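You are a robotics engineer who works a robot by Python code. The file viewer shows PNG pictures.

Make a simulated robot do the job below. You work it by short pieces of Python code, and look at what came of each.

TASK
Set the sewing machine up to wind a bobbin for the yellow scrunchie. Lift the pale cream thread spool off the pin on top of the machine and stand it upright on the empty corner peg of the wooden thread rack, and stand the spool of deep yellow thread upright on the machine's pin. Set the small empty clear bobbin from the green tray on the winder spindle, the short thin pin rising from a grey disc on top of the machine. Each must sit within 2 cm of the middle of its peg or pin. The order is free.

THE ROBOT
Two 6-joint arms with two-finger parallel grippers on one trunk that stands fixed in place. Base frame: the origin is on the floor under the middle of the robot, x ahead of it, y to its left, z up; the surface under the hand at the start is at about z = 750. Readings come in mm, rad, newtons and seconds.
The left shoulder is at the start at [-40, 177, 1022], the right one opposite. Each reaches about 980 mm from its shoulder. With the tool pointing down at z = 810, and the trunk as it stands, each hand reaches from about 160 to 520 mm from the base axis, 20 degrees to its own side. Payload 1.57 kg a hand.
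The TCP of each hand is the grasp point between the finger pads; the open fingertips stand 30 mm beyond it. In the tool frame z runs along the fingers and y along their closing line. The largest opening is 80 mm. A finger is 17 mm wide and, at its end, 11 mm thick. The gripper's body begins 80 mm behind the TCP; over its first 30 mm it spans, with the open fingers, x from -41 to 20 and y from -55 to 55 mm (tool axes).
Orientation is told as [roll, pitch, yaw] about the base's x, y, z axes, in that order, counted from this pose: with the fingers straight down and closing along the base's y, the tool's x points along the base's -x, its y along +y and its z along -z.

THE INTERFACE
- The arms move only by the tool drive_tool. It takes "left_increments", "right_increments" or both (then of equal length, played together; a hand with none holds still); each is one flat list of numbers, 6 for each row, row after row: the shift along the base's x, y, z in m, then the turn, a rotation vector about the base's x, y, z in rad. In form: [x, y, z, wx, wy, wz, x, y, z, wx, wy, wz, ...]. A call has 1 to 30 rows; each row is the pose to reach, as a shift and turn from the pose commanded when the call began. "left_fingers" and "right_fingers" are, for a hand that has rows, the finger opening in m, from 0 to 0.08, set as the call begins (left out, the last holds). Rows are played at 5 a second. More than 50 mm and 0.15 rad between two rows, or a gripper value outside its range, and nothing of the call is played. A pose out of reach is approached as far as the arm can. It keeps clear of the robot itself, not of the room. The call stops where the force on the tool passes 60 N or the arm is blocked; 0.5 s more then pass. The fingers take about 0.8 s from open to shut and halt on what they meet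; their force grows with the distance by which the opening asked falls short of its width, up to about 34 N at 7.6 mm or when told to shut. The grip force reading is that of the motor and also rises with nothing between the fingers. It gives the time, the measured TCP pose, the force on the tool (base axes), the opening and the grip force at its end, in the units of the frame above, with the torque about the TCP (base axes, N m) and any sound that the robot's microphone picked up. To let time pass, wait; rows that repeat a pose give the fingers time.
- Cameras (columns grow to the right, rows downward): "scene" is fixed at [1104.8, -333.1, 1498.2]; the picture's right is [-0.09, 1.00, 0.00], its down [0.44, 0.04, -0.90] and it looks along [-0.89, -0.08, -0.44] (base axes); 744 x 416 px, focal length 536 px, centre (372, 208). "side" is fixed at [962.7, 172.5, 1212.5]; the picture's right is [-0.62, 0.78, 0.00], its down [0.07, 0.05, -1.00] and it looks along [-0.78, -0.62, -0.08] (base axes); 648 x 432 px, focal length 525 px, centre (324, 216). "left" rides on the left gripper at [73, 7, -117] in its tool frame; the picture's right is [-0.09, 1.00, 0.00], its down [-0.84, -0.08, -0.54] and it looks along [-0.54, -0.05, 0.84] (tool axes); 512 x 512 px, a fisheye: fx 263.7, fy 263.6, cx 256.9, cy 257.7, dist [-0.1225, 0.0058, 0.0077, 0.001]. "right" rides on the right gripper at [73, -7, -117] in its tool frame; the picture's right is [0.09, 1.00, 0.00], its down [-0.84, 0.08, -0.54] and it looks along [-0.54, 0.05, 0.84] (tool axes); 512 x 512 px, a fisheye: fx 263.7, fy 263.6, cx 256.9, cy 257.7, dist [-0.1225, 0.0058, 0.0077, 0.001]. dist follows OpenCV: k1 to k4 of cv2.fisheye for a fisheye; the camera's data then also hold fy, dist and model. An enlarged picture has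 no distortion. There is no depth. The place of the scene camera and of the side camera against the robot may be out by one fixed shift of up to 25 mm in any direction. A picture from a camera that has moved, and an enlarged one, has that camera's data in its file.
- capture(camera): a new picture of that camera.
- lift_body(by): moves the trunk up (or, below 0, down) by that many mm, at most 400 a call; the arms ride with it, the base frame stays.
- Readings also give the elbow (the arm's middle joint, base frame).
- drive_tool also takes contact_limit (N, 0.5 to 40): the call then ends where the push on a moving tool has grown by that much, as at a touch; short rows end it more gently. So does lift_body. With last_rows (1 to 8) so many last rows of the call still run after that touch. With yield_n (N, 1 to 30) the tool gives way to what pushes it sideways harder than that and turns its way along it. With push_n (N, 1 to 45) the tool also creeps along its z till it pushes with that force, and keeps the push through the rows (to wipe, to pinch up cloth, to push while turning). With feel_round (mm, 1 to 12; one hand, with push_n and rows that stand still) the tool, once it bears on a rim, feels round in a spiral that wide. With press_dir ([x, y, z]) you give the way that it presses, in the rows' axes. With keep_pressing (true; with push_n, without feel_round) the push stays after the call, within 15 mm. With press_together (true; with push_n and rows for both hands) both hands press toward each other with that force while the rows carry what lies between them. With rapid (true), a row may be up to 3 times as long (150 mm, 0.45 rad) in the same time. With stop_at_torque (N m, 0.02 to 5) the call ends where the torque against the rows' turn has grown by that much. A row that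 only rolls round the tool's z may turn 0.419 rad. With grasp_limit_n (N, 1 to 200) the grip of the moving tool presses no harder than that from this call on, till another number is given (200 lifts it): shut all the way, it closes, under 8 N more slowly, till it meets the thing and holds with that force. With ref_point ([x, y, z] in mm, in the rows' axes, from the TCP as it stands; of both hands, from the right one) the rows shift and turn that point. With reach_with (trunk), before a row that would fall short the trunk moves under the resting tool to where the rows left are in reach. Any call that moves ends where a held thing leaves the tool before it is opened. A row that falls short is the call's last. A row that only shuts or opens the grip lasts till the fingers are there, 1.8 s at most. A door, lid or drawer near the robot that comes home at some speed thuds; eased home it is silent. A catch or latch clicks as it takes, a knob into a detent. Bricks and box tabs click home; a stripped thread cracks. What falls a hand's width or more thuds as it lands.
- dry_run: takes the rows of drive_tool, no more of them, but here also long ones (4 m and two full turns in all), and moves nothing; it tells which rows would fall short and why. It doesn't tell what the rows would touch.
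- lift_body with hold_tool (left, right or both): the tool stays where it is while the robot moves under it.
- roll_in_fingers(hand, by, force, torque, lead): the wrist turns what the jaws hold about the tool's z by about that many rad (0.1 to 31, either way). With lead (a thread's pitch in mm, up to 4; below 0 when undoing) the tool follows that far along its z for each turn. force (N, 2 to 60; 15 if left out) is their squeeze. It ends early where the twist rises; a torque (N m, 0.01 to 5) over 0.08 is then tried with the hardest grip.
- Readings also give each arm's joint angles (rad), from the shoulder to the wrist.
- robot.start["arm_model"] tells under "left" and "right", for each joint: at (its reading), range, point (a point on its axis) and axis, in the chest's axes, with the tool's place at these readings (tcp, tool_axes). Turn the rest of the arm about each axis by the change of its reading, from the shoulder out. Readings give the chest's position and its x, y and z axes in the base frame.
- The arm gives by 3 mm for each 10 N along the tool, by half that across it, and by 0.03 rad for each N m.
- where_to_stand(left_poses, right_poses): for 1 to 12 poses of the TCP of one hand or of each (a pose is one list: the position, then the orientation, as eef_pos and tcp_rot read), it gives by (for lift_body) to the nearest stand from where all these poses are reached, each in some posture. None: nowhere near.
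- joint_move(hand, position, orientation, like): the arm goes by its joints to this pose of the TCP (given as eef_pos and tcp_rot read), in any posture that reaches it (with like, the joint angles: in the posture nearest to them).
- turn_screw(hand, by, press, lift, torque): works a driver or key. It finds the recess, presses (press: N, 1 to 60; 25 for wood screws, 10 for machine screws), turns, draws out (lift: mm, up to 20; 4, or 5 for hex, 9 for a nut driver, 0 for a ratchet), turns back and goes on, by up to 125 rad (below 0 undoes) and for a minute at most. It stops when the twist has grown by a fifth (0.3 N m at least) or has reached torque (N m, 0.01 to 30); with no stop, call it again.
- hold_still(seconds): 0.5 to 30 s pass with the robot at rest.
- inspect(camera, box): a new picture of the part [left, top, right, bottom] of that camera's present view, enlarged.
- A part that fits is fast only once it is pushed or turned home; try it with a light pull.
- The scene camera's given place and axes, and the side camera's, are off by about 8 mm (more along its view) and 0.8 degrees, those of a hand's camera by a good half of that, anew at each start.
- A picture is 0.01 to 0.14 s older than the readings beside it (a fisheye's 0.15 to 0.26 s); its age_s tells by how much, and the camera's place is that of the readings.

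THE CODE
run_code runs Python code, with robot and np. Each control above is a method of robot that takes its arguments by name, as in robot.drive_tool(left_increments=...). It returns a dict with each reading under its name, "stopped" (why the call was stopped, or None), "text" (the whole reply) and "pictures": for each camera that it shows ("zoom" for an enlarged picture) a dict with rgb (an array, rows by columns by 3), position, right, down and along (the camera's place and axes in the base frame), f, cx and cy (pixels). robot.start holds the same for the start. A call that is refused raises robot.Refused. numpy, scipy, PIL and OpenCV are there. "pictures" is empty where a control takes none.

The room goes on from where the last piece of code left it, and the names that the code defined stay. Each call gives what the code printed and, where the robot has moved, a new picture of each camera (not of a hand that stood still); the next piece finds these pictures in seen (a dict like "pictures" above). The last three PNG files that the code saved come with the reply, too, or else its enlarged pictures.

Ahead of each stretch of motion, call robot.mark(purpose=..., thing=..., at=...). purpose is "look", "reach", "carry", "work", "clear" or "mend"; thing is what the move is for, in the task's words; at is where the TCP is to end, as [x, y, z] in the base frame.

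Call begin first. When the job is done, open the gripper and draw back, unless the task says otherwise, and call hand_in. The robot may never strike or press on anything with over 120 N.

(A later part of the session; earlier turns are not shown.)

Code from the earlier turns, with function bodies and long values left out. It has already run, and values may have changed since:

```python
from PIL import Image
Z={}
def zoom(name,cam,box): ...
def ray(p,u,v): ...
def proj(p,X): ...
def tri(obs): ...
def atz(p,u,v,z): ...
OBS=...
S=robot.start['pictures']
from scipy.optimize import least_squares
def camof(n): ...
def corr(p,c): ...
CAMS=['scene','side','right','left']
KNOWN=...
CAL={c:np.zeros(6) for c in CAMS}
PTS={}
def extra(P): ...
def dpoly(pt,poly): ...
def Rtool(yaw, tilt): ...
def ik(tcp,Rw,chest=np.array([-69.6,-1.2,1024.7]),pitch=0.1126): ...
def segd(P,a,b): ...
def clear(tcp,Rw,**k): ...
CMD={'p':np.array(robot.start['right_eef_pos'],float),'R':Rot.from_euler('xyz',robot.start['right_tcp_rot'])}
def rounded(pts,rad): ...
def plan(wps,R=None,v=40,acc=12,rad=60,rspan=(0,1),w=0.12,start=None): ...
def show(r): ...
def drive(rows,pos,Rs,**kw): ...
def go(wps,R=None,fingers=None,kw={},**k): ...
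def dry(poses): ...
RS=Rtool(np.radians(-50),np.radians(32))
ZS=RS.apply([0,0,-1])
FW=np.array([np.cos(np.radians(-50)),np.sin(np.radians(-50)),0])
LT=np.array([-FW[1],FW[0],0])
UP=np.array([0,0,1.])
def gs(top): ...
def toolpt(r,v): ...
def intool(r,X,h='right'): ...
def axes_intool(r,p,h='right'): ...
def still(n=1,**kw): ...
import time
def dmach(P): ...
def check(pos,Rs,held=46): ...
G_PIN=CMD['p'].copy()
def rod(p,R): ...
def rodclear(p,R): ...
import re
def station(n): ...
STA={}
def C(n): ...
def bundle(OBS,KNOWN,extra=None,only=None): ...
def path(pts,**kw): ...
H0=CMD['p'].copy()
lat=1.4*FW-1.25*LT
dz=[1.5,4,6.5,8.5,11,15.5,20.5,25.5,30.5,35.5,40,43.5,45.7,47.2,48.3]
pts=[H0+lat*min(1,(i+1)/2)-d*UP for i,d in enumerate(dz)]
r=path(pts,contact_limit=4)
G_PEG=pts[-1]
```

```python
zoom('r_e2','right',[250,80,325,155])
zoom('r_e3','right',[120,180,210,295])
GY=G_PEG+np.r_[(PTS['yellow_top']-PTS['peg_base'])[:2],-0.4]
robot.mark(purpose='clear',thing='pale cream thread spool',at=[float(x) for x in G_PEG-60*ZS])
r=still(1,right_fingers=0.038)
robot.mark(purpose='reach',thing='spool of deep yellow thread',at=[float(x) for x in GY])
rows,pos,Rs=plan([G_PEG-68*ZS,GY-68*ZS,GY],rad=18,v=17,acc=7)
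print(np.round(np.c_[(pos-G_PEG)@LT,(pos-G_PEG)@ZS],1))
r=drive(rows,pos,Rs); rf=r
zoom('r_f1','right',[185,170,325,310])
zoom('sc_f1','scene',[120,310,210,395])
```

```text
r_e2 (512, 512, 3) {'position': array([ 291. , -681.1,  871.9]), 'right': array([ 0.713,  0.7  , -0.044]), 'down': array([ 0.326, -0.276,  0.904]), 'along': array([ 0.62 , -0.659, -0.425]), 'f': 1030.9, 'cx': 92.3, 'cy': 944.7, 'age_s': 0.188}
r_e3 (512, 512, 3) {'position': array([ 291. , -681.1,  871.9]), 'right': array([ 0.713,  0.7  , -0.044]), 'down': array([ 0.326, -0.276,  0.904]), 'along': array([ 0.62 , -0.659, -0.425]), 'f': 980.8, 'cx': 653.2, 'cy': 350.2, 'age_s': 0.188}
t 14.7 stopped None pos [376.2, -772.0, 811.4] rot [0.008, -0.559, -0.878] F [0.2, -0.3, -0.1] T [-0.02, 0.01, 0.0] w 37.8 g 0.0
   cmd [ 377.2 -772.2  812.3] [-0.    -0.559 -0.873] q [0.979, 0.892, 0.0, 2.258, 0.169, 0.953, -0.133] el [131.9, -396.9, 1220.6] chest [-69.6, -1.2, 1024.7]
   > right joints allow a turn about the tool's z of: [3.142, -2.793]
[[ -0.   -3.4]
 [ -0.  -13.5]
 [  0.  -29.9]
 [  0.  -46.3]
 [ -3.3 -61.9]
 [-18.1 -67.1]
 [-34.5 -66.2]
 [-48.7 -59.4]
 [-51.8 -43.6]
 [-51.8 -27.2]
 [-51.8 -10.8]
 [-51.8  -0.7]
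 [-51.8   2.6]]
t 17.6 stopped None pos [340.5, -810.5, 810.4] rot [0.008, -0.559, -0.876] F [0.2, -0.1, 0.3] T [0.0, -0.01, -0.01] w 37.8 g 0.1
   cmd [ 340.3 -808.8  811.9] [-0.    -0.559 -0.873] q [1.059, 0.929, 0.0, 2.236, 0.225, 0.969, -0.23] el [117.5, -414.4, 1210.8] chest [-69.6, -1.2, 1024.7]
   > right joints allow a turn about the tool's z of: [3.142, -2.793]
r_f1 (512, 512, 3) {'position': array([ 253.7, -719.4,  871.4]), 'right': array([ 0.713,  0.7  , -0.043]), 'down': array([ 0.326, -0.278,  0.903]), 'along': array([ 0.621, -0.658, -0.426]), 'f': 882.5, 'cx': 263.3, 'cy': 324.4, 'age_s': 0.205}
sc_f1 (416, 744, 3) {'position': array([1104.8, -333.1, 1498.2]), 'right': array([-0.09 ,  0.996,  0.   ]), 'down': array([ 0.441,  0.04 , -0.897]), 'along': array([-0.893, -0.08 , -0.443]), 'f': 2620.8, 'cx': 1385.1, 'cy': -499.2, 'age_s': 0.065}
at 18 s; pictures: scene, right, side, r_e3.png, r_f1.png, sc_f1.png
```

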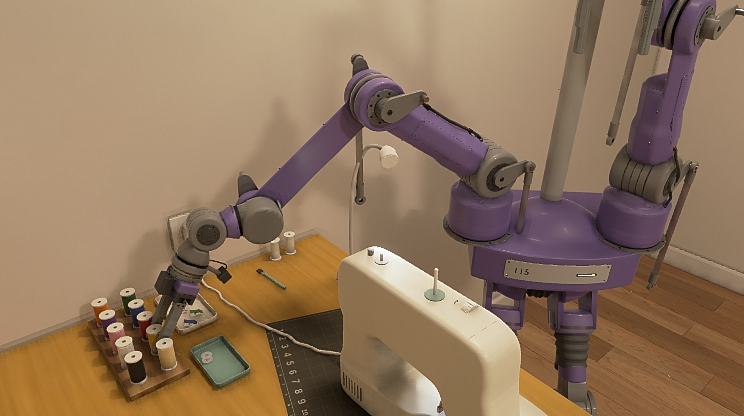

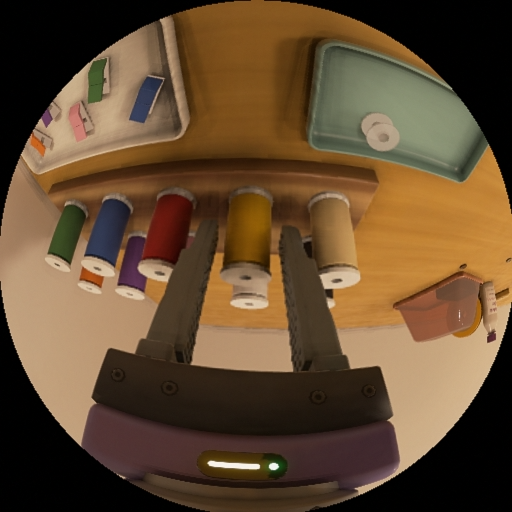

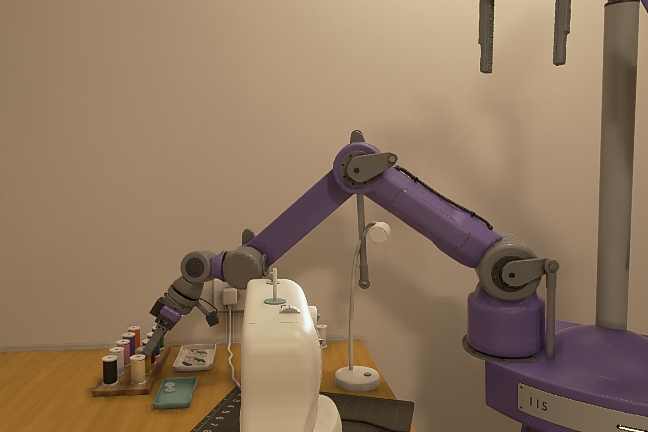

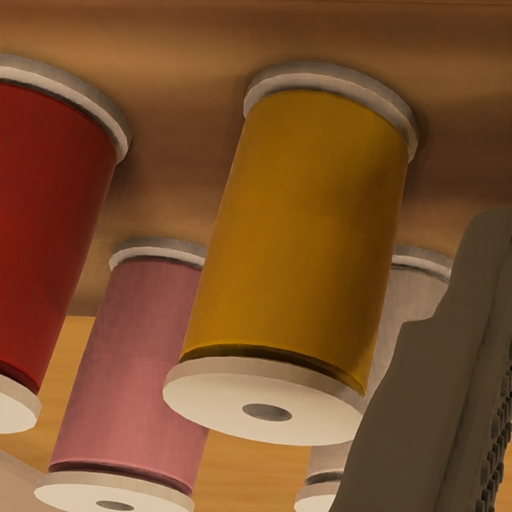

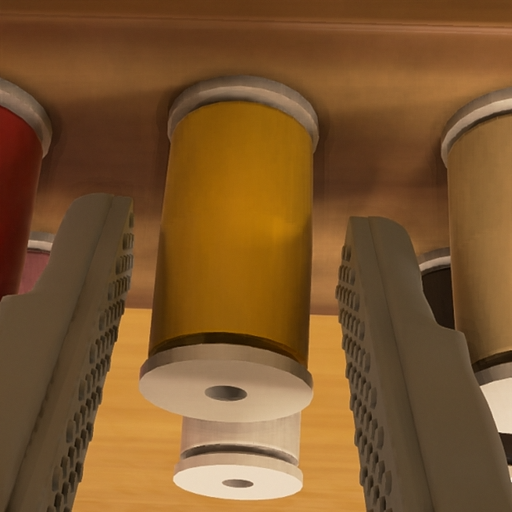

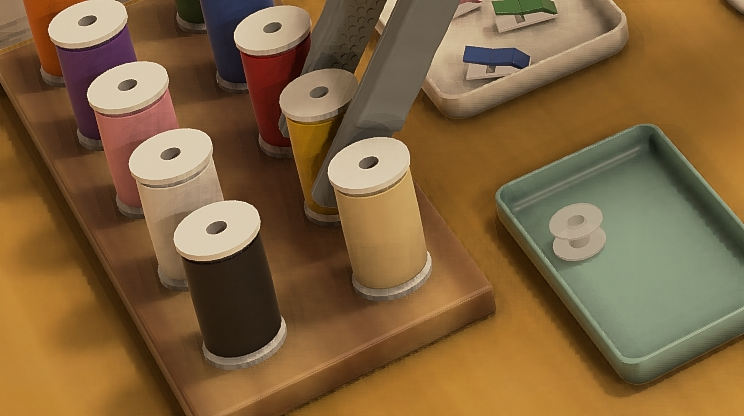

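```python
r=still(1,right_fingers=0.0,grasp_limit_n=20); rg=r
zoom('r_g2','right',[340,95,420,170])
zoom('r_g1','right',[195,170,315,300])
zoom('sc_g1','scene',[405,260,465,310])
```

```text
t 18.6 stopped None pos [340.6, -810.5, 810.5] rot [0.008, -0.559, -0.876] F [0.1, -0.1, -0.3] T [0.0, 0.0, -0.03] w 27.9 g 18.3
   cmd [ 340.3 -808.8  811.9] [-0.    -0.559 -0.873] q [1.059, 0.929, 0.0, 2.236, 0.225, 0.969, -0.23] el [117.5, -414.4, 1210.8] chest [-69.6, -1.2, 1024.7]
   > right joints allow a turn about the tool's z of: [3.142, -2.793]
r_g2 (512, 512, 3) {'position': array([ 253.8, -719.4,  871.5]), 'right': array([ 0.713,  0.7  , -0.043]), 'down': array([ 0.326, -0.277,  0.904]), 'along': array([ 0.621, -0.658, -0.426]), 'f': 737.6, 'cx': -258.3, 'cy': 776.4, 'age_s': 0.2}
r_g1 (512, 512, 3) {'position': array([ 253.8, -719.4,  871.5]), 'right': array([ 0.713,  0.7  , -0.043]), 'down': array([ 0.326, -0.277,  0.904]), 'along': array([ 0.621, -0.658, -0.426]), 'f': 971.4, 'cx': 263.8, 'cy': 350.2, 'age_s': 0.2}
sc_g1 (416, 744, 3) {'position': array([1104.8, -333.1, 1498.2]), 'right': array([-0.09 ,  0.996,  0.   ]), 'down': array([ 0.441,  0.04 , -0.897]), 'along': array([-0.893, -0.08 , -0.443]), 'f': 4455.4, 'cx': -152.2, 'cy': -432.6, 'age_s': 0.061}
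at 19 s; pictures: scene, right, side, r_g2.png, r_g1.png, sc_g1.png
```

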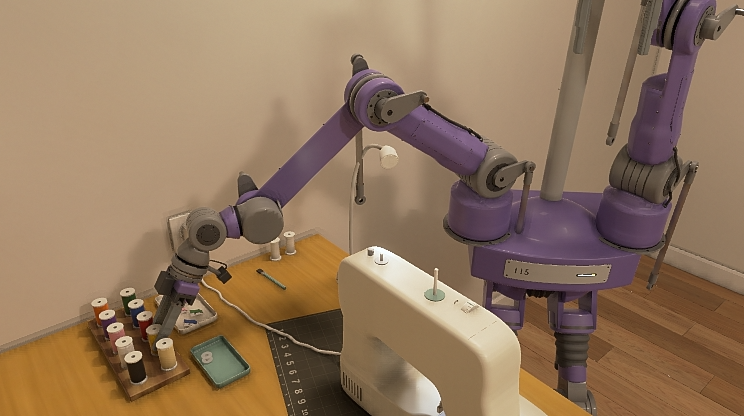

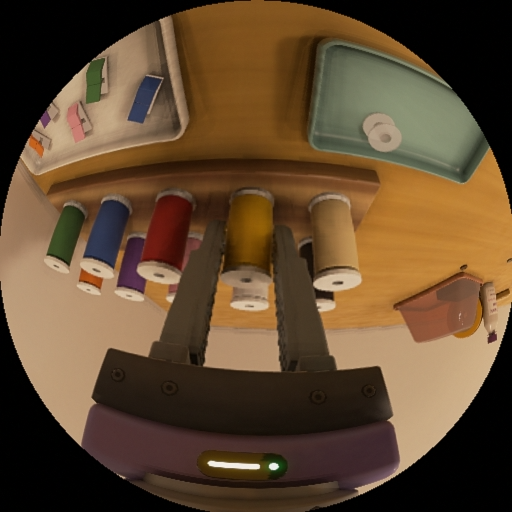

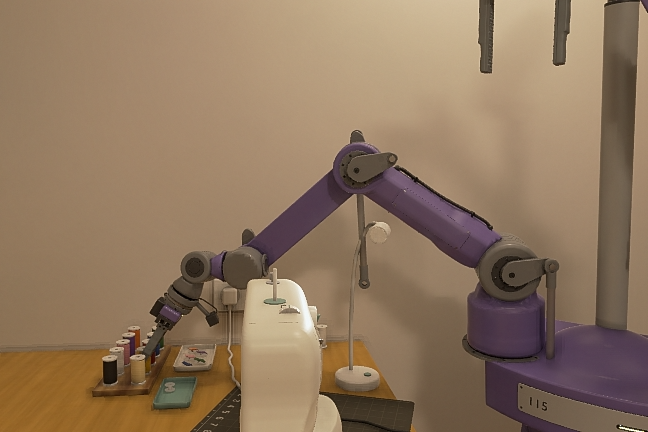

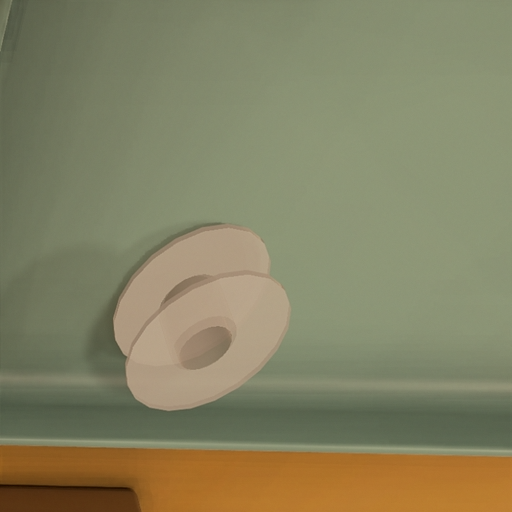

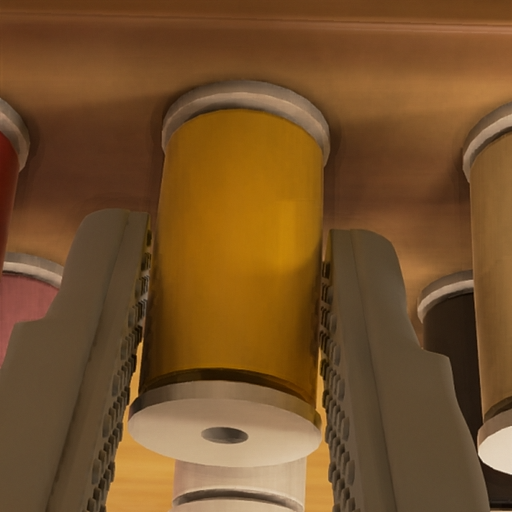

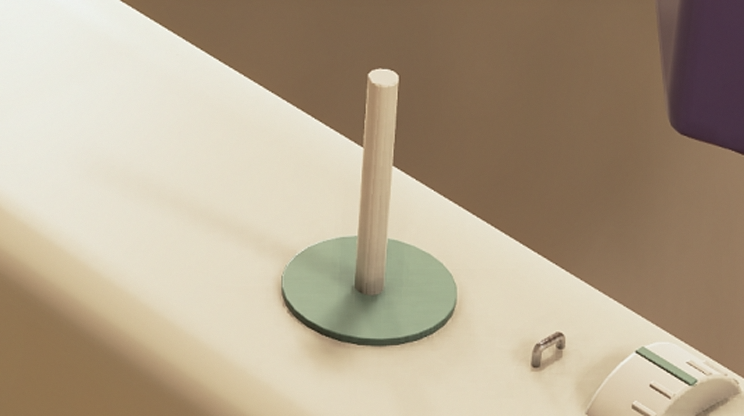

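```python
pt=tri([(C('sc_g1'),383,77),(C('sd_d3'),323.5,100)]); pb=tri([(C('sc_g1'),370,286),(C('sd_d3'),324.5,329)]); print(pt,pb,PTS['cream_top'])
GP2=G_PIN+np.r_[(pt[0]-PTS['cream_top'])[:2],0]
hov2=GP2+UP*(pt[0][2]-pb[0][2]+9)
wps=[GY+[0,0,125],[425,-520,1145],hov2+[0,0,24],hov2]
rows,pos,Rs=plan(wps,rad=[62,120,16],v=46,acc=7); check(pos,Rs)
print([rodclear(p,R) for p,R in zip(pos,Rs)])
```

```text
(array([ 482.349, -298.611, 1075.231]), [0.0, 0.0]) (array([ 482.47 , -298.392, 1032.917]), [0.1, 0.1]) [ 482.109 -298.689 1087.882]
[ 340. -809.  815.] held 350 cam 276 body 273 wrist 224 fore 198 lamp [ 68.05 108.89]
[ 340. -809.  825.] held 350 cam 276 body 273 wrist 224 fore 200 lamp [ 72.46 111.59]
[ 340. -809.  842.] held 350 cam 276 body 273 wrist 224 fore 204 lamp [ 79.54 116.26]
[ 340. -809.  866.] held 350 cam 276 body 273 wrist 225 fore 211 lamp [ 88.88 123.01]
[ 341. -807.  896.] held 348 cam 274 body 275 wrist 228 fore 220 lamp [100.51 132.38]
[ 344. -796.  931.] held 337 cam 263 body 272 wrist 230 fore 227 lamp [116.61 144.9 ]
[ 352. -770.  965.] held 310 cam 235 body 256 wrist 226 fore 226 lamp [136.97 158.88]
[ 362. -735.  990.] held 275 cam 200 body 231 wrist 220 fore 220 lamp [155.96 170.74]
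[ 372. -700. 1015.] held 240 cam 169 body 205 wrist 220 fore 220 lamp [172.23 183.09]
[ 383. -665. 1041.] held 206 cam 145 body 182 wrist 226 fore 227 lamp [185.75 197.03]
[ 393. -630. 1066.] held 173 cam 131 body 164 wrist 235 fore 240 lamp [196.61 213.17]
[ 403. -595. 1090.] held 141 cam 131 body 156 wrist 248 fore 256 lamp [205.01 231.36]
[ 413. -557. 1111.] held 114 cam 140 body 157 wrist 264 fore 273 lamp [211.38 249.51]
[ 424. -518. 1128.] held 97 cam 154 body 165 wrist 280 fore 290 lamp [215.96 266.69]
[ 434. -476. 1140.] held 86 cam 166 body 174 wrist 292 fore 304 lamp [219.03 282.23]
[ 444. -434. 1148.] held 78 cam 173 body 181 wrist 299 fore 315 lamp [220.82 295.63]
[ 454. -391. 1151.] held 72 cam 176 body 184 wrist 302 fore 322 lamp [221.58 306.67]
[ 462. -355. 1152.] held 71 cam 179 body 185 wrist 304 fore 328 lamp [221.58 315.25]
[ 469. -326. 1154.] held 73 cam 182 body 186 wrist 306 fore 333 lamp [221.25 321.78]
[ 474. -303. 1154.] held 73 cam 185 body 187 wrist 308 fore 337 lamp [220.83 326.17]
[ 476. -291. 1145.] held 64 cam 178 body 177 wrist 299 fore 329 lamp [220.52 325.02]
[ 476. -290. 1134.] held 53 cam 168 body 167 wrist 289 fore 320 lamp [220.43 321.57]
[ 476. -290. 1131.] held 50 cam 165 body 164 wrist 286 fore 317 lamp [220.39 320.34]
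[(36, -6), (33, -6), (30, -4), (26, -1), (23, 7), (22, 18), (29, 31), (46, 52), (68, 77), (92, 101), (114, 124), (134, 144), (151, 161), (164, 174), (173, 183), (177, 187), (176, 186), (172, 182), (167, 177), (162, 173), (159, 170), (159, 170), (158, 169)]
at 19 s; pictures: none, as the robot has not moved
```

```python
robot.mark(purpose='carry',thing='spool of deep yellow thread',at=[float(x) for x in GP2])
r=drive(rows,pos,Rs); rh=r
time.sleep(0.5)
zoom('r_h1','right',[212,130,292,210])
zoom('sd_h1','side',[245,215,305,310])
zoom('sc_h1','scene',[405,215,470,305])
```

```text
t 23.5 stopped None pos [476.7, -290.2, 1129.7] rot [-0.001, -0.563, -0.875] F [0.4, -0.5, -1.0] T [0.01, 0.01, 0.0] w 27.9 g 19.0
   cmd [ 476.5 -290.2 1131.1] [-0.    -0.559 -0.873] q [0.059, -0.035, 0.0, 1.574, -0.445, 1.093, 0.951] el [-12.8, -178.1, 1366.6] chest [-69.6, -1.2, 1024.7]
   > right joints allow a turn about the tool's z of: [1.92, -3.84]
r_h1 (512, 512, 3) {'position': array([ 389.7, -198.8, 1189.3]), 'right': array([ 0.713,  0.699, -0.047]), 'down': array([ 0.327, -0.273,  0.905]), 'along': array([ 0.62 , -0.661, -0.423]), 'f': 1380.9, 'cx': 285.8, 'cy': 765.9, 'age_s': 0.178}
sd_h1 (432, 648, 3) {'position': array([ 962.7,  172.5, 1212.5]), 'right': array([-0.623,  0.782,  0.   ]), 'down': array([ 0.066,  0.053, -0.996]), 'along': array([-0.779, -0.621, -0.084]), 'f': 2386.6, 'cx': 546.8, 'cy': 4.5, 'age_s': 0.063}
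sc_h1 (416, 744, 3) {'position': array([1104.8, -333.1, 1498.2]), 'right': array([-0.09 ,  0.996,  0.   ]), 'down': array([ 0.441,  0.04 , -0.897]), 'along': array([-0.893, -0.08 , -0.443]), 'f': 2475.2, 'cx': 69.2, 'cy': -32.4, 'age_s': 0.072}
at 24 s; pictures: scene, right, side, r_h1.png, sd_h1.png, sc_h1.png
```

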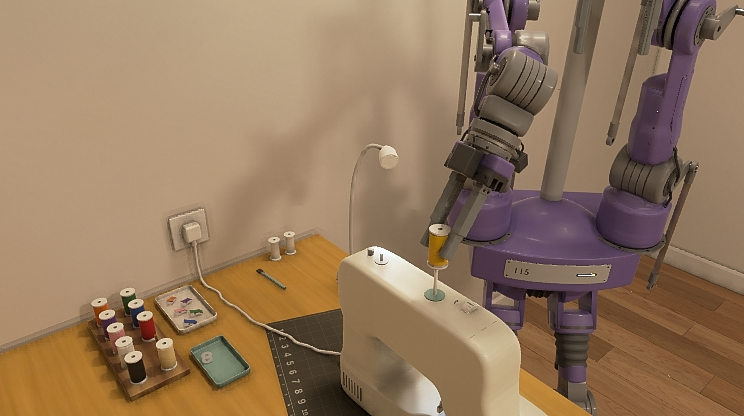

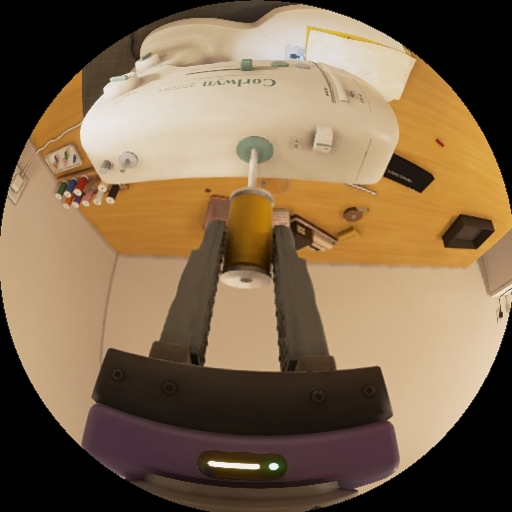

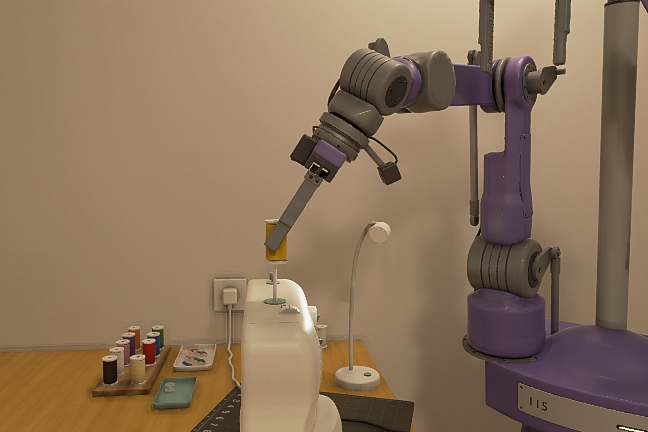

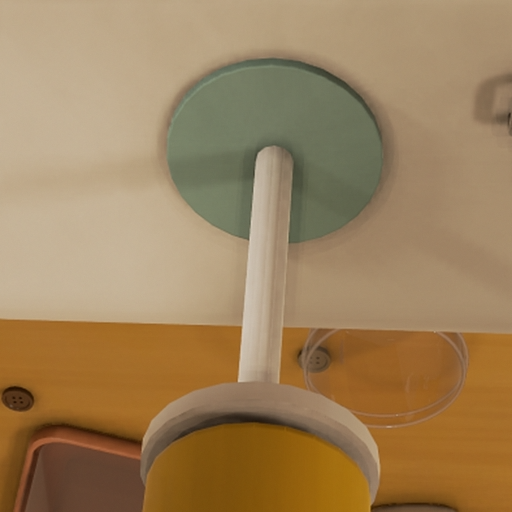

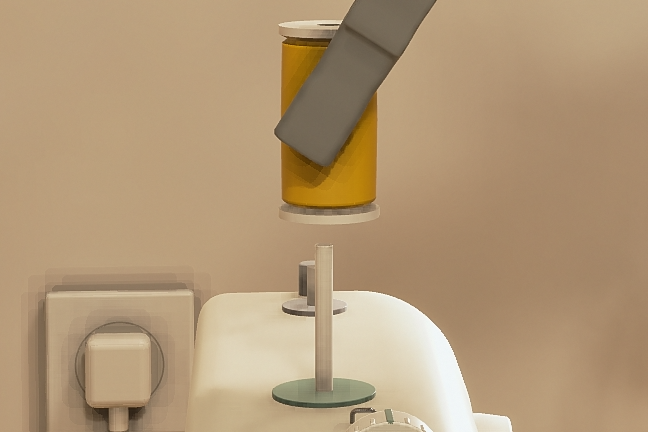

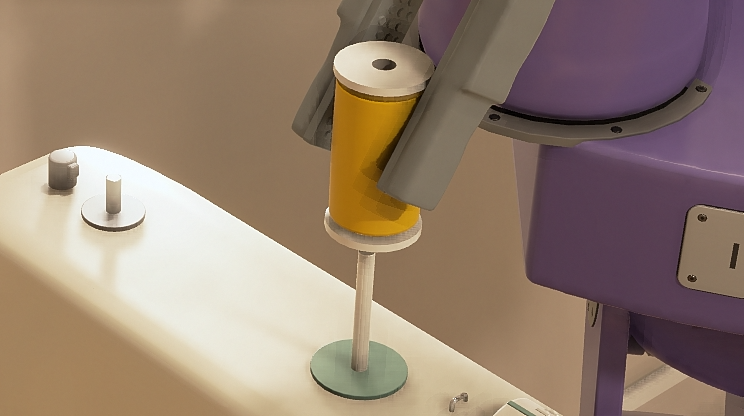

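```python
foot=tri([(C('sd_h1'),329.5,213),(C('sc_h1'),373,225)]); print(foot, foot[0]-pt[0], (foot[0]-pt[0])@FW,(foot[0]-pt[0])@LT)
zoom('r_h2','right',[95,135,155,190])
H1=CMD['p'].copy(); lat=1.55*FW-0.7*LT
trav=foot[0][2]-1.5-pb[0][2]; print('travel',trav)
dz=[1.5,4,6.5,8.5,11,15.5,20.5,25.5,30.5,35.5,40.5]+[trav-d for d in(5.5,2.8,1.0,-0.3)]
pts=[H1+lat*min(1,(i+1)/2)-d*UP for i,d in enumerate(dz)]
r=path(pts,contact_limit=4); ri=r
zoom('sd_i1','side',[240,240,320,320])
```

```text
(array([ 481.751, -297.092, 1084.382]), [0.3, 0.3]) [-0.598  1.519  9.152] -1.5481962954788746 0.5178844124134689
r_h2 (512, 512, 3) {'position': array([ 389.7, -198.8, 1189.3]), 'right': array([ 0.713,  0.699, -0.047]), 'down': array([ 0.327, -0.273,  0.905]), 'along': array([ 0.62 , -0.661, -0.423]), 'f': 1127.0, 'cx': 997.1, 'cy': 795.2, 'age_s': 0.178}
travel 49.96502993617196
t 26.9 stopped None pos [475.4, -292.8, 1080.0] rot [-0.001, -0.563, -0.875] F [0.2, -0.3, -0.8] T [-0.03, 0.0, 0.0] w 27.9 g 18.5
   cmd [ 476.9 -291.9 1080.8] [-0.    -0.559 -0.873] q [0.063, -0.005, 0.0, 1.731, -0.443, 1.091, 0.946] el [-2.8, -174.6, 1361.6] chest [-69.6, -1.2, 1024.7]
   > right joints allow a turn about the tool's z of: [1.92, -3.84]
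sd_i1 (432, 648, 3) {'position': array([ 962.7,  172.5, 1212.5]), 'right': array([-0.623,  0.782,  0.   ]), 'down': array([ 0.066,  0.053, -0.996]), 'along': array([-0.779, -0.621, -0.084]), 'f': 2834.1, 'cx': 561.6, 'cy': -129.6, 'age_s': 0.064}
at 27 s; pictures: scene, right, side, r_h2.png, sd_i1.png
```

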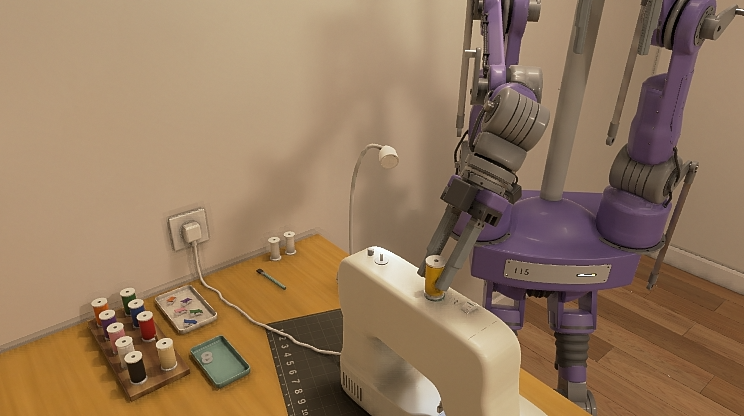

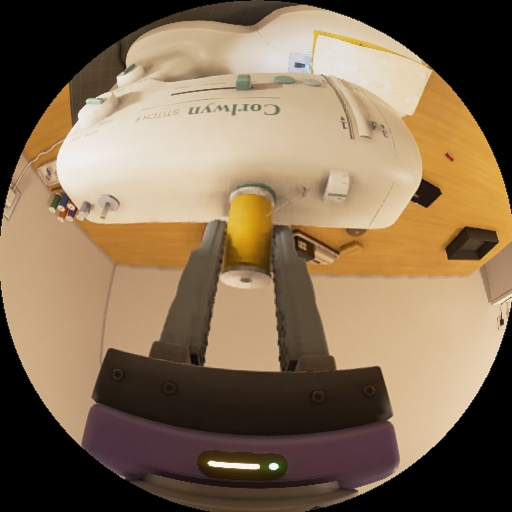

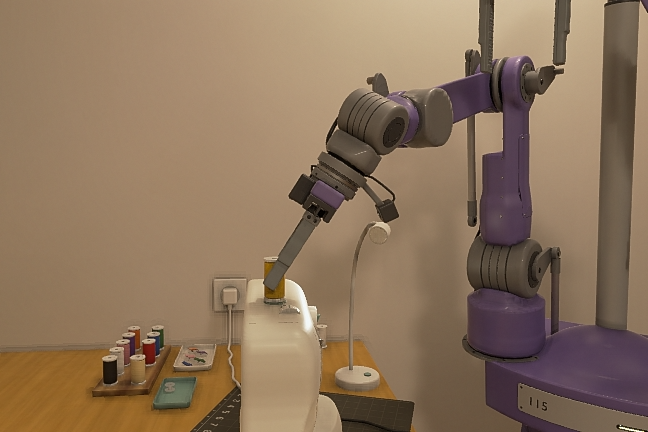

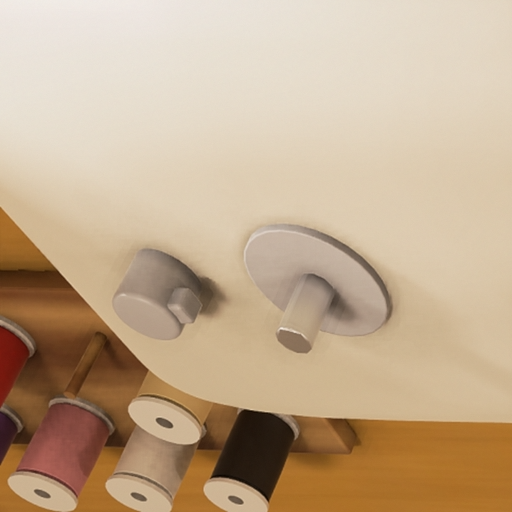

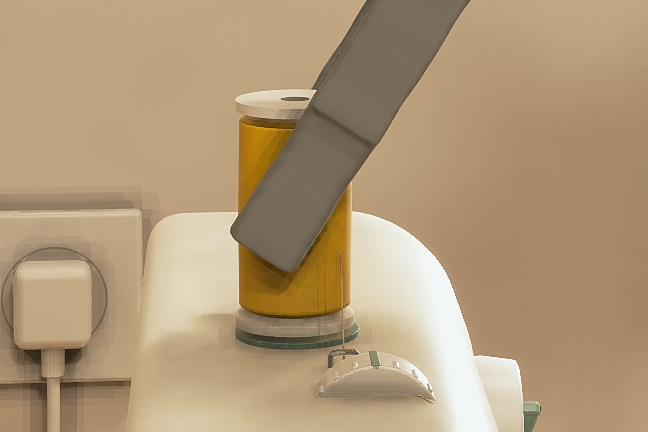

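```python
OBS['spindle_top']+=[('r_h2',293.5,340.5),('sc_h1',113.5,178)]
OBS['spindle_base']+=[('r_h2',317,283),('sc_h1',113.7,210)]
OBS['stop_top']+=[('r_h2',146,317)]
OBS['pink_top']+=[('r_h2',42,493.5)]; OBS['white_top']+=[('r_h2',138.5,496.5)]; OBS['black_top']+=[('r_h2',235.5,499.5)]
OBS['pin_base']=[('sc_g1',370,286),('sd_d3',324.5,329),('r_h1',274.7,158)]
OBS['bob_top']+=[('r_g2',206,347.5)]
OBS['yellow_top']+=[('r_e3',267,412)]
OBS['bob_g']=[('r_g2',206,347.5),('sc_f1',576,219),('sd_e1',503,319.5)]; del OBS['bob_g']
bundle(OBS,KNOWN,extra,only=['bob_top','spindle_top','spindle_base','stop_top','pin_base','yellow_top'])
bt=PTS['bob_top']
for n,pts_ in {'r_d4':[(170,320),(294,305),(228,388),(236,243)],'r_g2':[(127,385),(290,305),(165,409),(250,272)]}.items():
    print(n,[round(np.linalg.norm(atz(C(n),u,v,bt[2])-bt),1) for u,v in pts_])
print('hole',np.linalg.norm(atz(C('r_d4'),212,322,bt[2])-atz(C('r_d4'),251,319,bt[2])))
print('spindle d',np.linalg.norm(atz(C('r_h2'),277,332,PTS['spindle_top'][2])-atz(C('r_h2'),311,349,PTS['spindle_top'][2])), 30/4455*750, 'side',16/2386.6*800)
p=C('sd_e1'); o,d=ray(p,504,357); t=((bt-o)[:2]@d[:2])/(d[:2]@d[:2]); print('bottom flange z',o+t*d)
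zoom('sc_i2','scene',[180,325,260,395]); zoom('sd_i2','side',[145,368,205,415])
Image.fromarray(Z['r_e2']['rgb']).save('r_e2b.png')
```

```text
spindle_top [ 400.  -380.2 1046. ] [('sc_top', [0.2, 0.1]), ('r_top2', [0.5, 0.2]), ('l_top', [0.2, -0.7]), ('r_a2', [-0.3, -0.4]), ('r_h2', [0.2, 0.1]), ('sc_h1', [0.1, -0.8])]
stop_top [ 380.8 -399.2 1041.6] [('sc_top', [0.5, 1.4]), ('r_top2', [-0.3, 0.9]), ('r_a2', [-0.2, 0.6]), ('r_h2', [-0.5, -0.4])]
yellow_top [ 345.5 -816.2  819.4] [('sc_rack', [-0.2, 0.4]), ('sd_rack', [0.9, -0.0]), ('r_rack2', [0.1, 0.2]), ('l_rack', [-0.9, -0.6]), ('r_a3', [0.6, 0.1]), ('r_d3', [-0.0, 0.0]), ('r_e3', [-0.1, 0.2])]
bob_top [ 349.2 -719.4  765.7] [('sc_tray', [0.1, -0.3]), ('sd_rack', [0.6, 0.8]), ('r_rack2', [-0.2, 0.8]), ('r_d4', [-0.3, -0.0]), ('sc_d2', [0.0, 0.7]), ('sd_d2', [-0.3, -1.0]), ('r_g2', [0.1, -0.1])]
spindle_base [ 399.9 -380.1 1032.7] [('sc_top', [-0.4, 0.1]), ('r_top2', [0.2, -0.1]), ('l_top', [-0.5, 1.0]), ('r_a2', [-0.2, -0.3]), ('r_h2', [0.3, 0.4]), ('sc_h1', [-0.3, 0.5])]
pin_base [ 481.9 -298.2 1032.3] [('sc_g1', [-0.3, -0.4]), ('sd_d3', [0.4, 0.6]), ('r_h1', [0.1, 0.3])]
cost 38.29543493646879 right [ 5.224 -1.96  -2.18   0.002 -0.002 -0.001] {'0': array([-0.2, -0.5, -0.1]), 'a': array([ 0.1,  0.1, -0.6]), 'd': array([ 0.1, -0.8,  0.5]), 'e': array([-0.2,  0.4, -0.1]), 'g': array([ 0.2, -0.2, -0.3]), 'h': array([0.3, 1.4, 0.4])}
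r_d4 [np.float64(10.1), np.float64(10.2), np.float64(10.2), np.float64(10.3)]
r_g2 [np.float64(10.5), np.float64(10.0), np.float64(10.2), np.float64(10.4)]
hole 6.398049851692041
spindle d 5.132537266027546 5.05050505050505 side 5.363278303863236
bottom flange z [ 349.113 -719.363  754.696]
sc_i2 (416, 744, 3) {'position': array([1104.8, -333.1, 1498.2]), 'right': array([-0.09 ,  0.996,  0.   ]), 'down': array([ 0.441,  0.04 , -0.897]), 'along': array([-0.893, -0.08 , -0.443]), 'f': 3182.4, 'cx': 1275.3, 'cy': -695.3, 'age_s': 0.073}
sd_i2 (432, 648, 3) {'position': array([ 962.7,  172.5, 1212.5]), 'right': array([-0.623,  0.782,  0.   ]), 'down': array([ 0.066,  0.053, -0.996]), 'along': array([-0.779, -0.621, -0.084]), 'f': 4824.0, 'cx': 1693.5, 'cy': -1397.1, 'age_s': 0.064}
at 27 s; pictures: sc_i2.png, sd_i2.png, r_e2b.png
```

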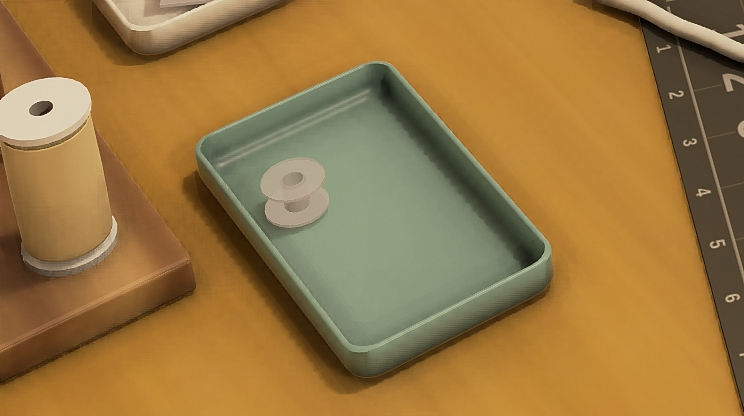

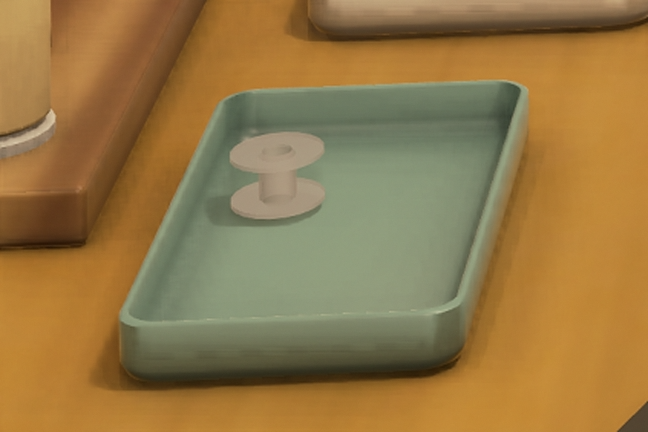

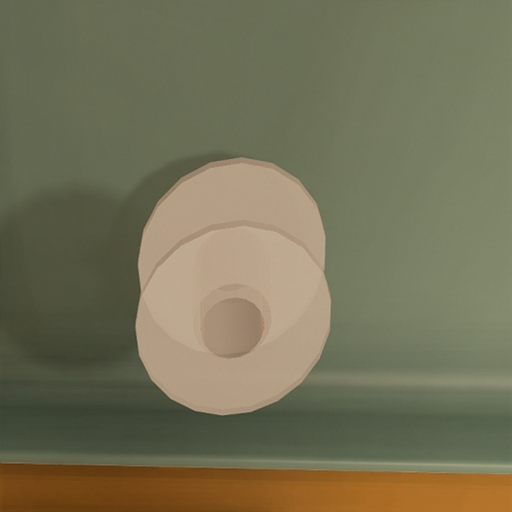

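```python
cs=[tri([(C('sc_i2'),*a),(C('sd_i2'),*b)]) for a,b in [((199,148),(230,96)),((378,63),(518,84)),((549,249),(455,306)),((360,349),(126,320))]]
for c in cs: print(c)
zr=np.mean([c[0][2] for c in cs]); 
e1=atz(C('r_e2'),10,457,zr); e2=atz(C('r_e2'),500,467,zr); d=(e2-e1)/np.linalg.norm(e2-e1); n=np.array([d[1],-d[0],0])
print('rim z',zr,'long az',np.degrees(np.arctan2(d[1],d[0])),'far wall (mid rim)',(e1-bt)@n)
print([(round((c[0]-bt)@d,1),round((c[0]-bt)@n,1)) for c in cs], 'end wall',(atz(C('r_d4'),2,370,zr)-bt)@d)
print('stop rel',PTS['stop_top']-PTS['spindle_base'])
for yaw in(-35,-45,-55):
  for t in (0,8,12,16,20):
    Rw=Rtool(np.radians(yaw),np.radians(t)); z=Rw.apply([0,0,-1]); g=bt-6*UP-23*z
    print(yaw,t,clear(g,Rw),[rodclear(g+UP*h,Rw)[0] for h in(0,30,60,90,120,160,200)])
```

```text
(array([ 335.838, -756.176,  764.427]), [0.3, 0.3])
(array([ 288.589, -712.139,  763.774]), [0.2, 0.2])
(array([ 370.634, -628.168,  763.43 ]), [0.2, 0.2])
(array([ 419.21 , -672.373,  764.963]), [0.3, 0.3])
rim z 764.1483893138916 long az 45.13421039281982 far wall (mid rim) 17.44159438279314
[(np.float64(-35.5), np.float64(16.5)), (np.float64(-37.6), np.float64(-48.1)), (np.float64(79.8), np.float64(-49.1)), (np.float64(82.7), np.float64(16.5))] end wall -39.71922758231594
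stop rel [-19.097 -19.087   8.921]
-35 0 [-54.34   1.01   2.09   1.07  52.41 105.28] [41, 32, 24, 16, 10, 4, 2]
-35 8 [-55.32   0.94   2.19   1.25  68.12 111.7 ] [29, 19, 11, 5, 2, 5, 10]
-35 12 [-55.82   0.91   2.24   1.33  74.   111.39] [24, 14, 7, 4, 5, 12, 20]
-35 16 [-56.34   0.88   2.29   1.4   78.69 109.26] [21, 12, 6, 6, 10, 20, 30]
-35 20 [-56.85   0.87   2.34   1.47  82.2  105.66] [19, 10, 7, 9, 16, 28, 40]
-45 0 [-54.34   1.01   2.09   1.07  52.41 105.28] [41, 32, 24, 16, 10, 4, 2]
-45 8 [-54.81   0.93   2.19   1.26  69.68 112.4 ] [27, 17, 8, 2, 0, 3, 9]
-45 12 [-55.04   0.9    2.24   1.34  76.3  112.14] [22, 12, 4, 0, 2, 10, 19]
-45 16 [-55.27   0.88   2.29   1.42  81.69 109.91] [17, 7, 1, 2, 7, 19, 30]
-45 20 [-55.5    0.86   2.34   1.49  85.83 106.06] [14, 5, 1, 5, 14, 27, 40]
-55 0 [-54.34   1.01   2.09   1.07  52.41 105.28] [41, 32, 24, 16, 10, 4, 2]
-55 8 [-54.28   0.93   2.19   1.26  70.73 113.03] [27, 16, 7, 0, -2, 1, 7]
-55 12 [-54.23   0.9    2.24   1.34  77.9  113.02] [20, 9, 1, -3, -1, 8, 17]
-55 16 [-54.17   0.87   2.29   1.42  83.73 111.  ] [15, 4, -3, -3, 4, 16, 28]
-55 20 [-54.09   0.85   2.34   1.49  88.36 107.34] [11, 0, -5, 0, 10, 25, 38]
at 27 s; pictures: none, as the robot has not moved
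```

```python
RB=Rtool(np.radians(-42),np.radians(10)); ZB=RB.apply([0,0,-1]); FB=np.array([np.cos(np.radians(-42)),np.sin(np.radians(-42)),0]); LB=np.array([-FB[1],FB[0],0])
RP=Rtool(np.radians(45),np.radians(10)); ZP=RP.apply([0,0,-1]); FP=np.array([.7071,.7071,0]); LP=np.array([-.7071,.7071,0])
# bobbin axis crosses the finger's middle line at the top flange, 8 mm above the tip
GB=bt-22*ZB+np.array([0.3,0.9,1.1]); print(GB,'lowest corner',GB[2]-1.1-31)
seat=CMD['p']-1.2*UP
hovb=GB+32*UP
wps=[seat-85*ZS,[415,-520,1135],GB+UP*150,hovb]
rows,pos,Rs=plan(wps,RB,rad=[30,130,80],v=46,acc=7,rspan=(0.1,0.85),start=(seat,RS)); check(pos,Rs,held=31)
print([rodclear(p,R)[0] for p,R in zip(pos,Rs)])
GS=PTS['spindle_base']+11.7*UP-22*ZP+UP*1.1
dry(list(zip(pos,Rs))+[(GB,RB),(GB+150*UP,RB),([370,-500,1120],RP),(GS+30*UP,RP),(GS,RP),(GS+130*UP,RP)])
```

```text
[ 346.623 -715.941  788.441] lowest corner 756.3414977825864
[ 476. -291. 1082.] held 16 cam 120 body 115 wrist 238 fore 272 lamp [219.54 301.17]
[ 472. -286. 1091.] held 25 cam 130 body 124 wrist 247 fore 282 lamp [220.1  305.03]
[ 467. -280. 1105.] held 39 cam 146 body 138 wrist 263 fore 298 lamp [220.92 311.48]
[ 459. -270. 1125.] held 59 cam 169 body 157 wrist 285 fore 320 lamp [221.84 320.44]
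[ 447. -273. 1148.] held 82 cam 194 body 182 wrist 310 fore 345 lamp [223.03 328.08]
[ 442. -308. 1148.] held 82 cam 189 body 183 wrist 308 fore 340 lamp [223.75 322.26]
[ 436. -351. 1146.] held 80 cam 182 body 181 wrist 305 fore 332 lamp [223.71 312.82]
[ 431. -394. 1143.] held 77 cam 180 body 180 wrist 305 fore 324 lamp [222.57 302.98]
[ 425. -437. 1137.] held 77 cam 178 body 175 wrist 302 fore 316 lamp [220.07 291.98]
[ 418. -479. 1127.] held 80 cam 171 body 166 wrist 294 fore 304 lamp [215.98 278.87]
[ 409. -518. 1111.] held 88 cam 159 body 155 wrist 281 fore 290 lamp [210.08 263.89]
[ 400. -555. 1090.] held 106 cam 148 body 148 wrist 265 fore 274 lamp [202.25 247.51]
[ 391. -589. 1064.] held 132 cam 142 body 149 wrist 251 fore 256 lamp [192.47 230.3 ]
[ 380. -620. 1035.] held 161 cam 143 body 158 wrist 236 fore 238 lamp [180.7  212.92]
[ 370. -650. 1005.] held 190 cam 155 body 176 wrist 223 fore 223 lamp [166.23 196.58]
[ 360. -678.  974.] held 218 cam 177 body 202 wrist 214 fore 214 lamp [148.96 180.8 ]
[ 352. -700.  937.] held 240 cam 197 body 222 wrist 204 fore 204 lamp [130.36 164.47]
[ 348. -711.  903.] held 252 cam 210 body 231 wrist 194 fore 194 lamp [116.44 150.89]
[ 347. -715.  873.] held 256 cam 214 body 233 wrist 186 fore 184 lamp [106.25 140.48]
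[ 347. -716.  850.] held 256 cam 215 body 231 wrist 180 fore 177 lamp [ 98.65 132.86]
[ 347. -716.  834.] held 256 cam 215 body 230 wrist 178 fore 172 lamp [ 92.92 127.58]
[ 347. -716.  824.] held 256 cam 215 body 229 wrist 177 fore 169 lamp [ 89.31 124.5 ]
[ 347. -716.  820.] held 256 cam 215 body 229 wrist 177 fore 169 lamp [ 88.08 123.49]
[153, 156, 161, 167, 176, 184, 188, 185, 176, 162, 144, 123, 100, 76, 51, 26, 7, 0, 1, 5, 8, 11, 12]
every row is in reach
at 27 s; pictures: scene, side
```

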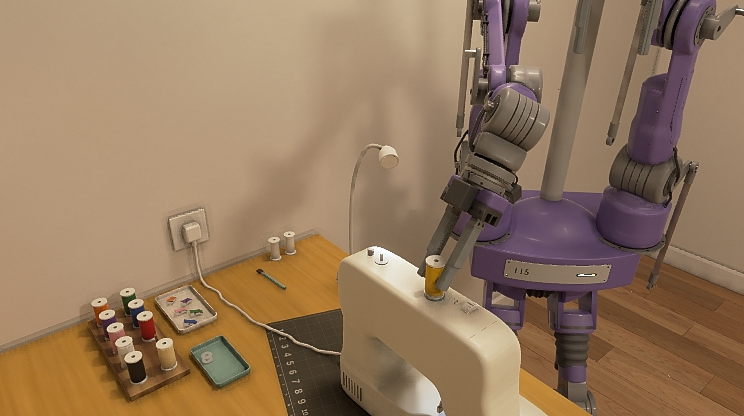

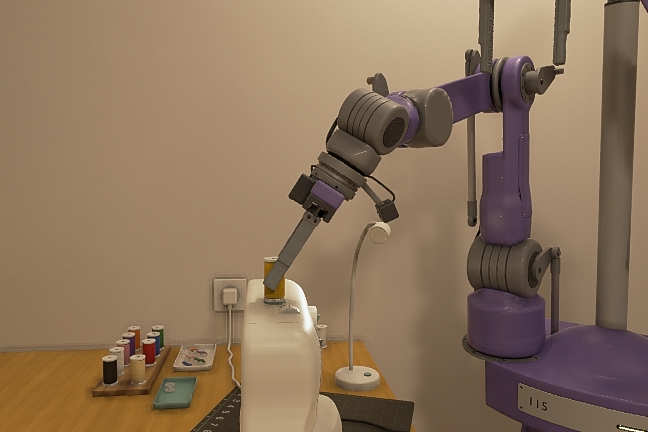

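```python
robot.mark(purpose='clear',thing='spool of deep yellow thread',at=[float(x) for x in seat-80*ZS])
r=path([seat,seat,seat],right_fingers=0.038)
assert r['right_width']>35 and not r['stopped']
robot.mark(purpose='reach',thing='small empty clear bobbin',at=[float(x) for x in GB])
r=drive(rows,pos,Rs); rj=r
time.sleep(0.5)
zoom('r_j1','right',[200,160,310,270])
zoom('sd_j1','side',[140,345,205,410])
zoom('sc_j1','scene',[175,310,250,385])
```

```text
t 27.5 stopped None pos [477.0, -293.4, 1079.7] rot [-0.001, -0.563, -0.875] F [0.3, 0.0, 0.1] T [0.0, -0.03, 0.01] w 37.8 g 0.1
   cmd [ 476.9 -291.9 1079.6] [-0.    -0.559 -0.873] q [0.063, -0.003, 0.0, 1.737, -0.443, 1.091, 0.946] el [-3.5, -177.1, 1362.0] chest [-69.6, -1.2, 1024.7]
   > right joints allow a turn about the tool's z of: [1.92, -3.84]
t 32.4 stopped None pos [346.5, -717.9, 818.2] rot [0.001, -0.178, -0.738] F [0.3, -0.1, -0.1] T [-0.01, 0.0, 0.04] w 37.8 g 0.1
   cmd [ 346.6 -715.9  820.4] [-0.    -0.175 -0.733] q [0.969, 0.85, 0.0, 2.147, 0.138, 1.332, -0.243] el [132.2, -392.4, 1232.0] chest [-69.5, -1.3, 1024.7]
   > right joints allow a turn about the tool's z of: [3.142, -2.618]
r_j1 (512, 512, 3) {'position': array([ 272.5, -659.1,  921.9]), 'right': array([ 0.602,  0.798, -0.015]), 'down': array([ 0.589, -0.431,  0.683]), 'along': array([ 0.539, -0.42 , -0.73 ]), 'f': 1121.4, 'cx': 265.0, 'cy': 456.5, 'age_s': 0.188}
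sd_j1 (432, 648, 3) {'position': array([ 962.7,  172.5, 1212.5]), 'right': array([-0.623,  0.782,  0.   ]), 'down': array([ 0.066,  0.053, -0.996]), 'along': array([-0.779, -0.621, -0.084]), 'f': 3488.1, 'cx': 1330.9, 'cy': -857.4, 'age_s': 0.072}
sc_j1 (416, 744, 3) {'position': array([1104.8, -333.1, 1498.2]), 'right': array([-0.09 ,  0.996,  0.   ]), 'down': array([ 0.441,  0.04 , -0.897]), 'along': array([-0.893, -0.08 , -0.443]), 'f': 2970.3, 'cx': 1256.7, 'cy': -565.8, 'age_s': 0.082}
at 32 s; pictures: scene, right, side, r_j1.png, sd_j1.png, sc_j1.png
```

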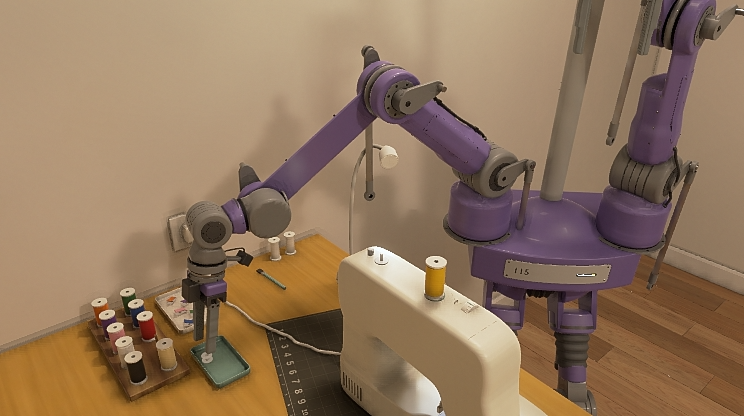

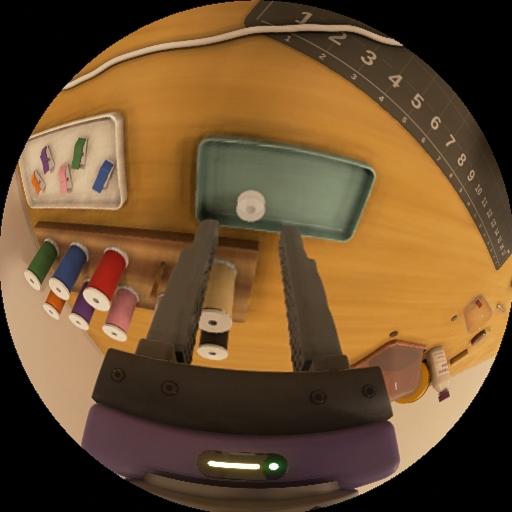

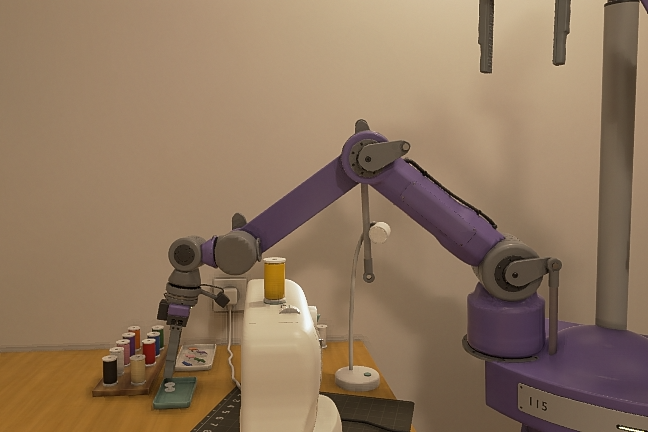

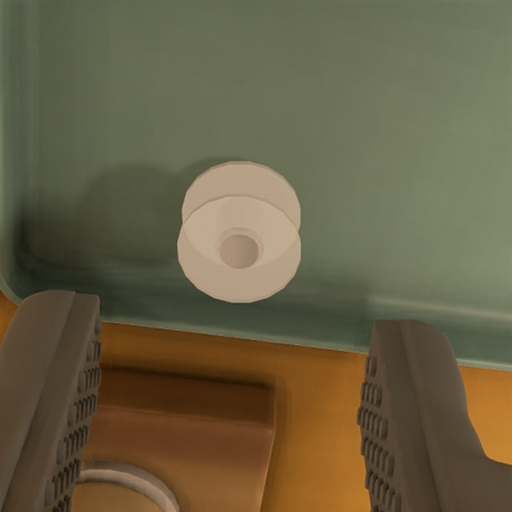

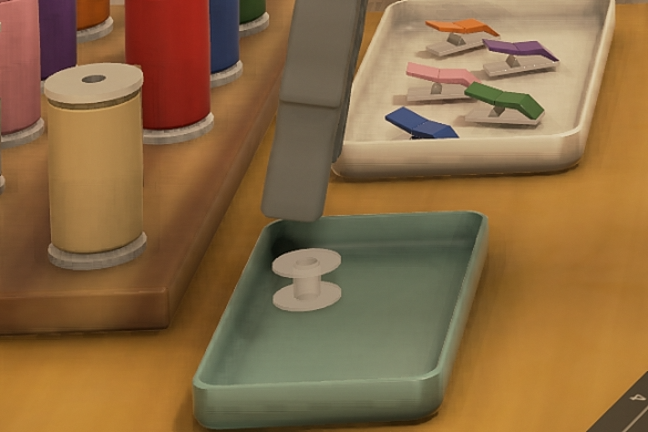

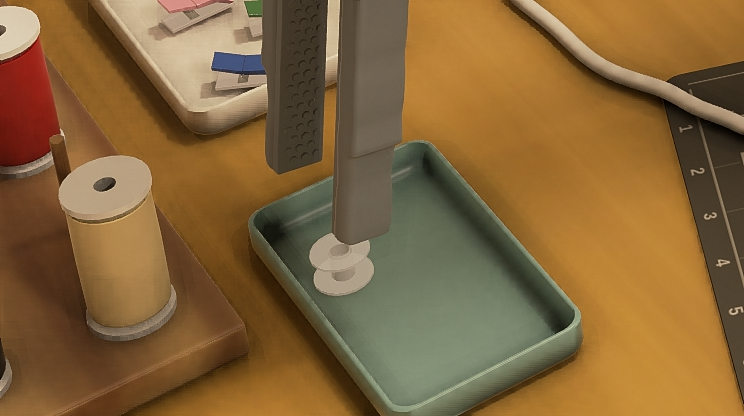

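```python
tip=tri([(C('sd_j1'),290,220),(C('sc_j1'),367,239.5)]); d=tip[0]-bt; print('near tip outer edge',tip,'fw',d@FB,'lt',d@LB,'up',d[2])
X=atz(C('r_j1'),238.5,251,bt[2]); print('bobbin by hand cam',X,X-bt)
p=Z['r_j1']; Rc=np.array([p['right'],p['down'],p['along']]).T
CAMAX=np.array([[0.0916,0.9959,0.0],[-0.8372,0.0771,-0.5414],[-0.5391,0.0496,0.8409]]).T
def tcp_from_cam(p):
    Rc=np.array([p['right'],p['down'],p['along']]).T; M=Rc@np.linalg.inv(CAMAX)
    return np.array(p['position'])-M@[73.3,-7.1,-117.3],M
T,M=tcp_from_cam(p); print(T,'bobbin in tool',M.T@(X-T),'wanted now',np.array([0,0,22])+M.T@(-32*UP))
print('tip in tool',M.T@(tip[0]-T))
for u,v in[(99,295),(374,321)]:
    o,dd=ray(C('r_j1'),u,v); o=M.T@(o-T); dd=M.T@dd; print(o+dd*(7.5-o[0])/dd[0])
```

```text
near tip outer edge (array([ 369.31 , -698.862,  790.373]), [0.1, 0.1]) fw 1.231707169787724 lt 28.742491588035406 up 24.69755950810702
bobbin by hand cam [ 349.065 -719.106  765.676] [-0.097  0.292  0.   ]
[ 346.409 -716.339  819.714] bobbin in tool [ 5.956 -0.325 53.841] wanted now [ 5.756 -0.035 53.476]
tip in tool [ 0.134 28.295 29.833]
[  7.5   -19.929  29.373]
[ 7.5   19.683 28.457]
at 32 s; pictures: none, as the robot has not moved
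```

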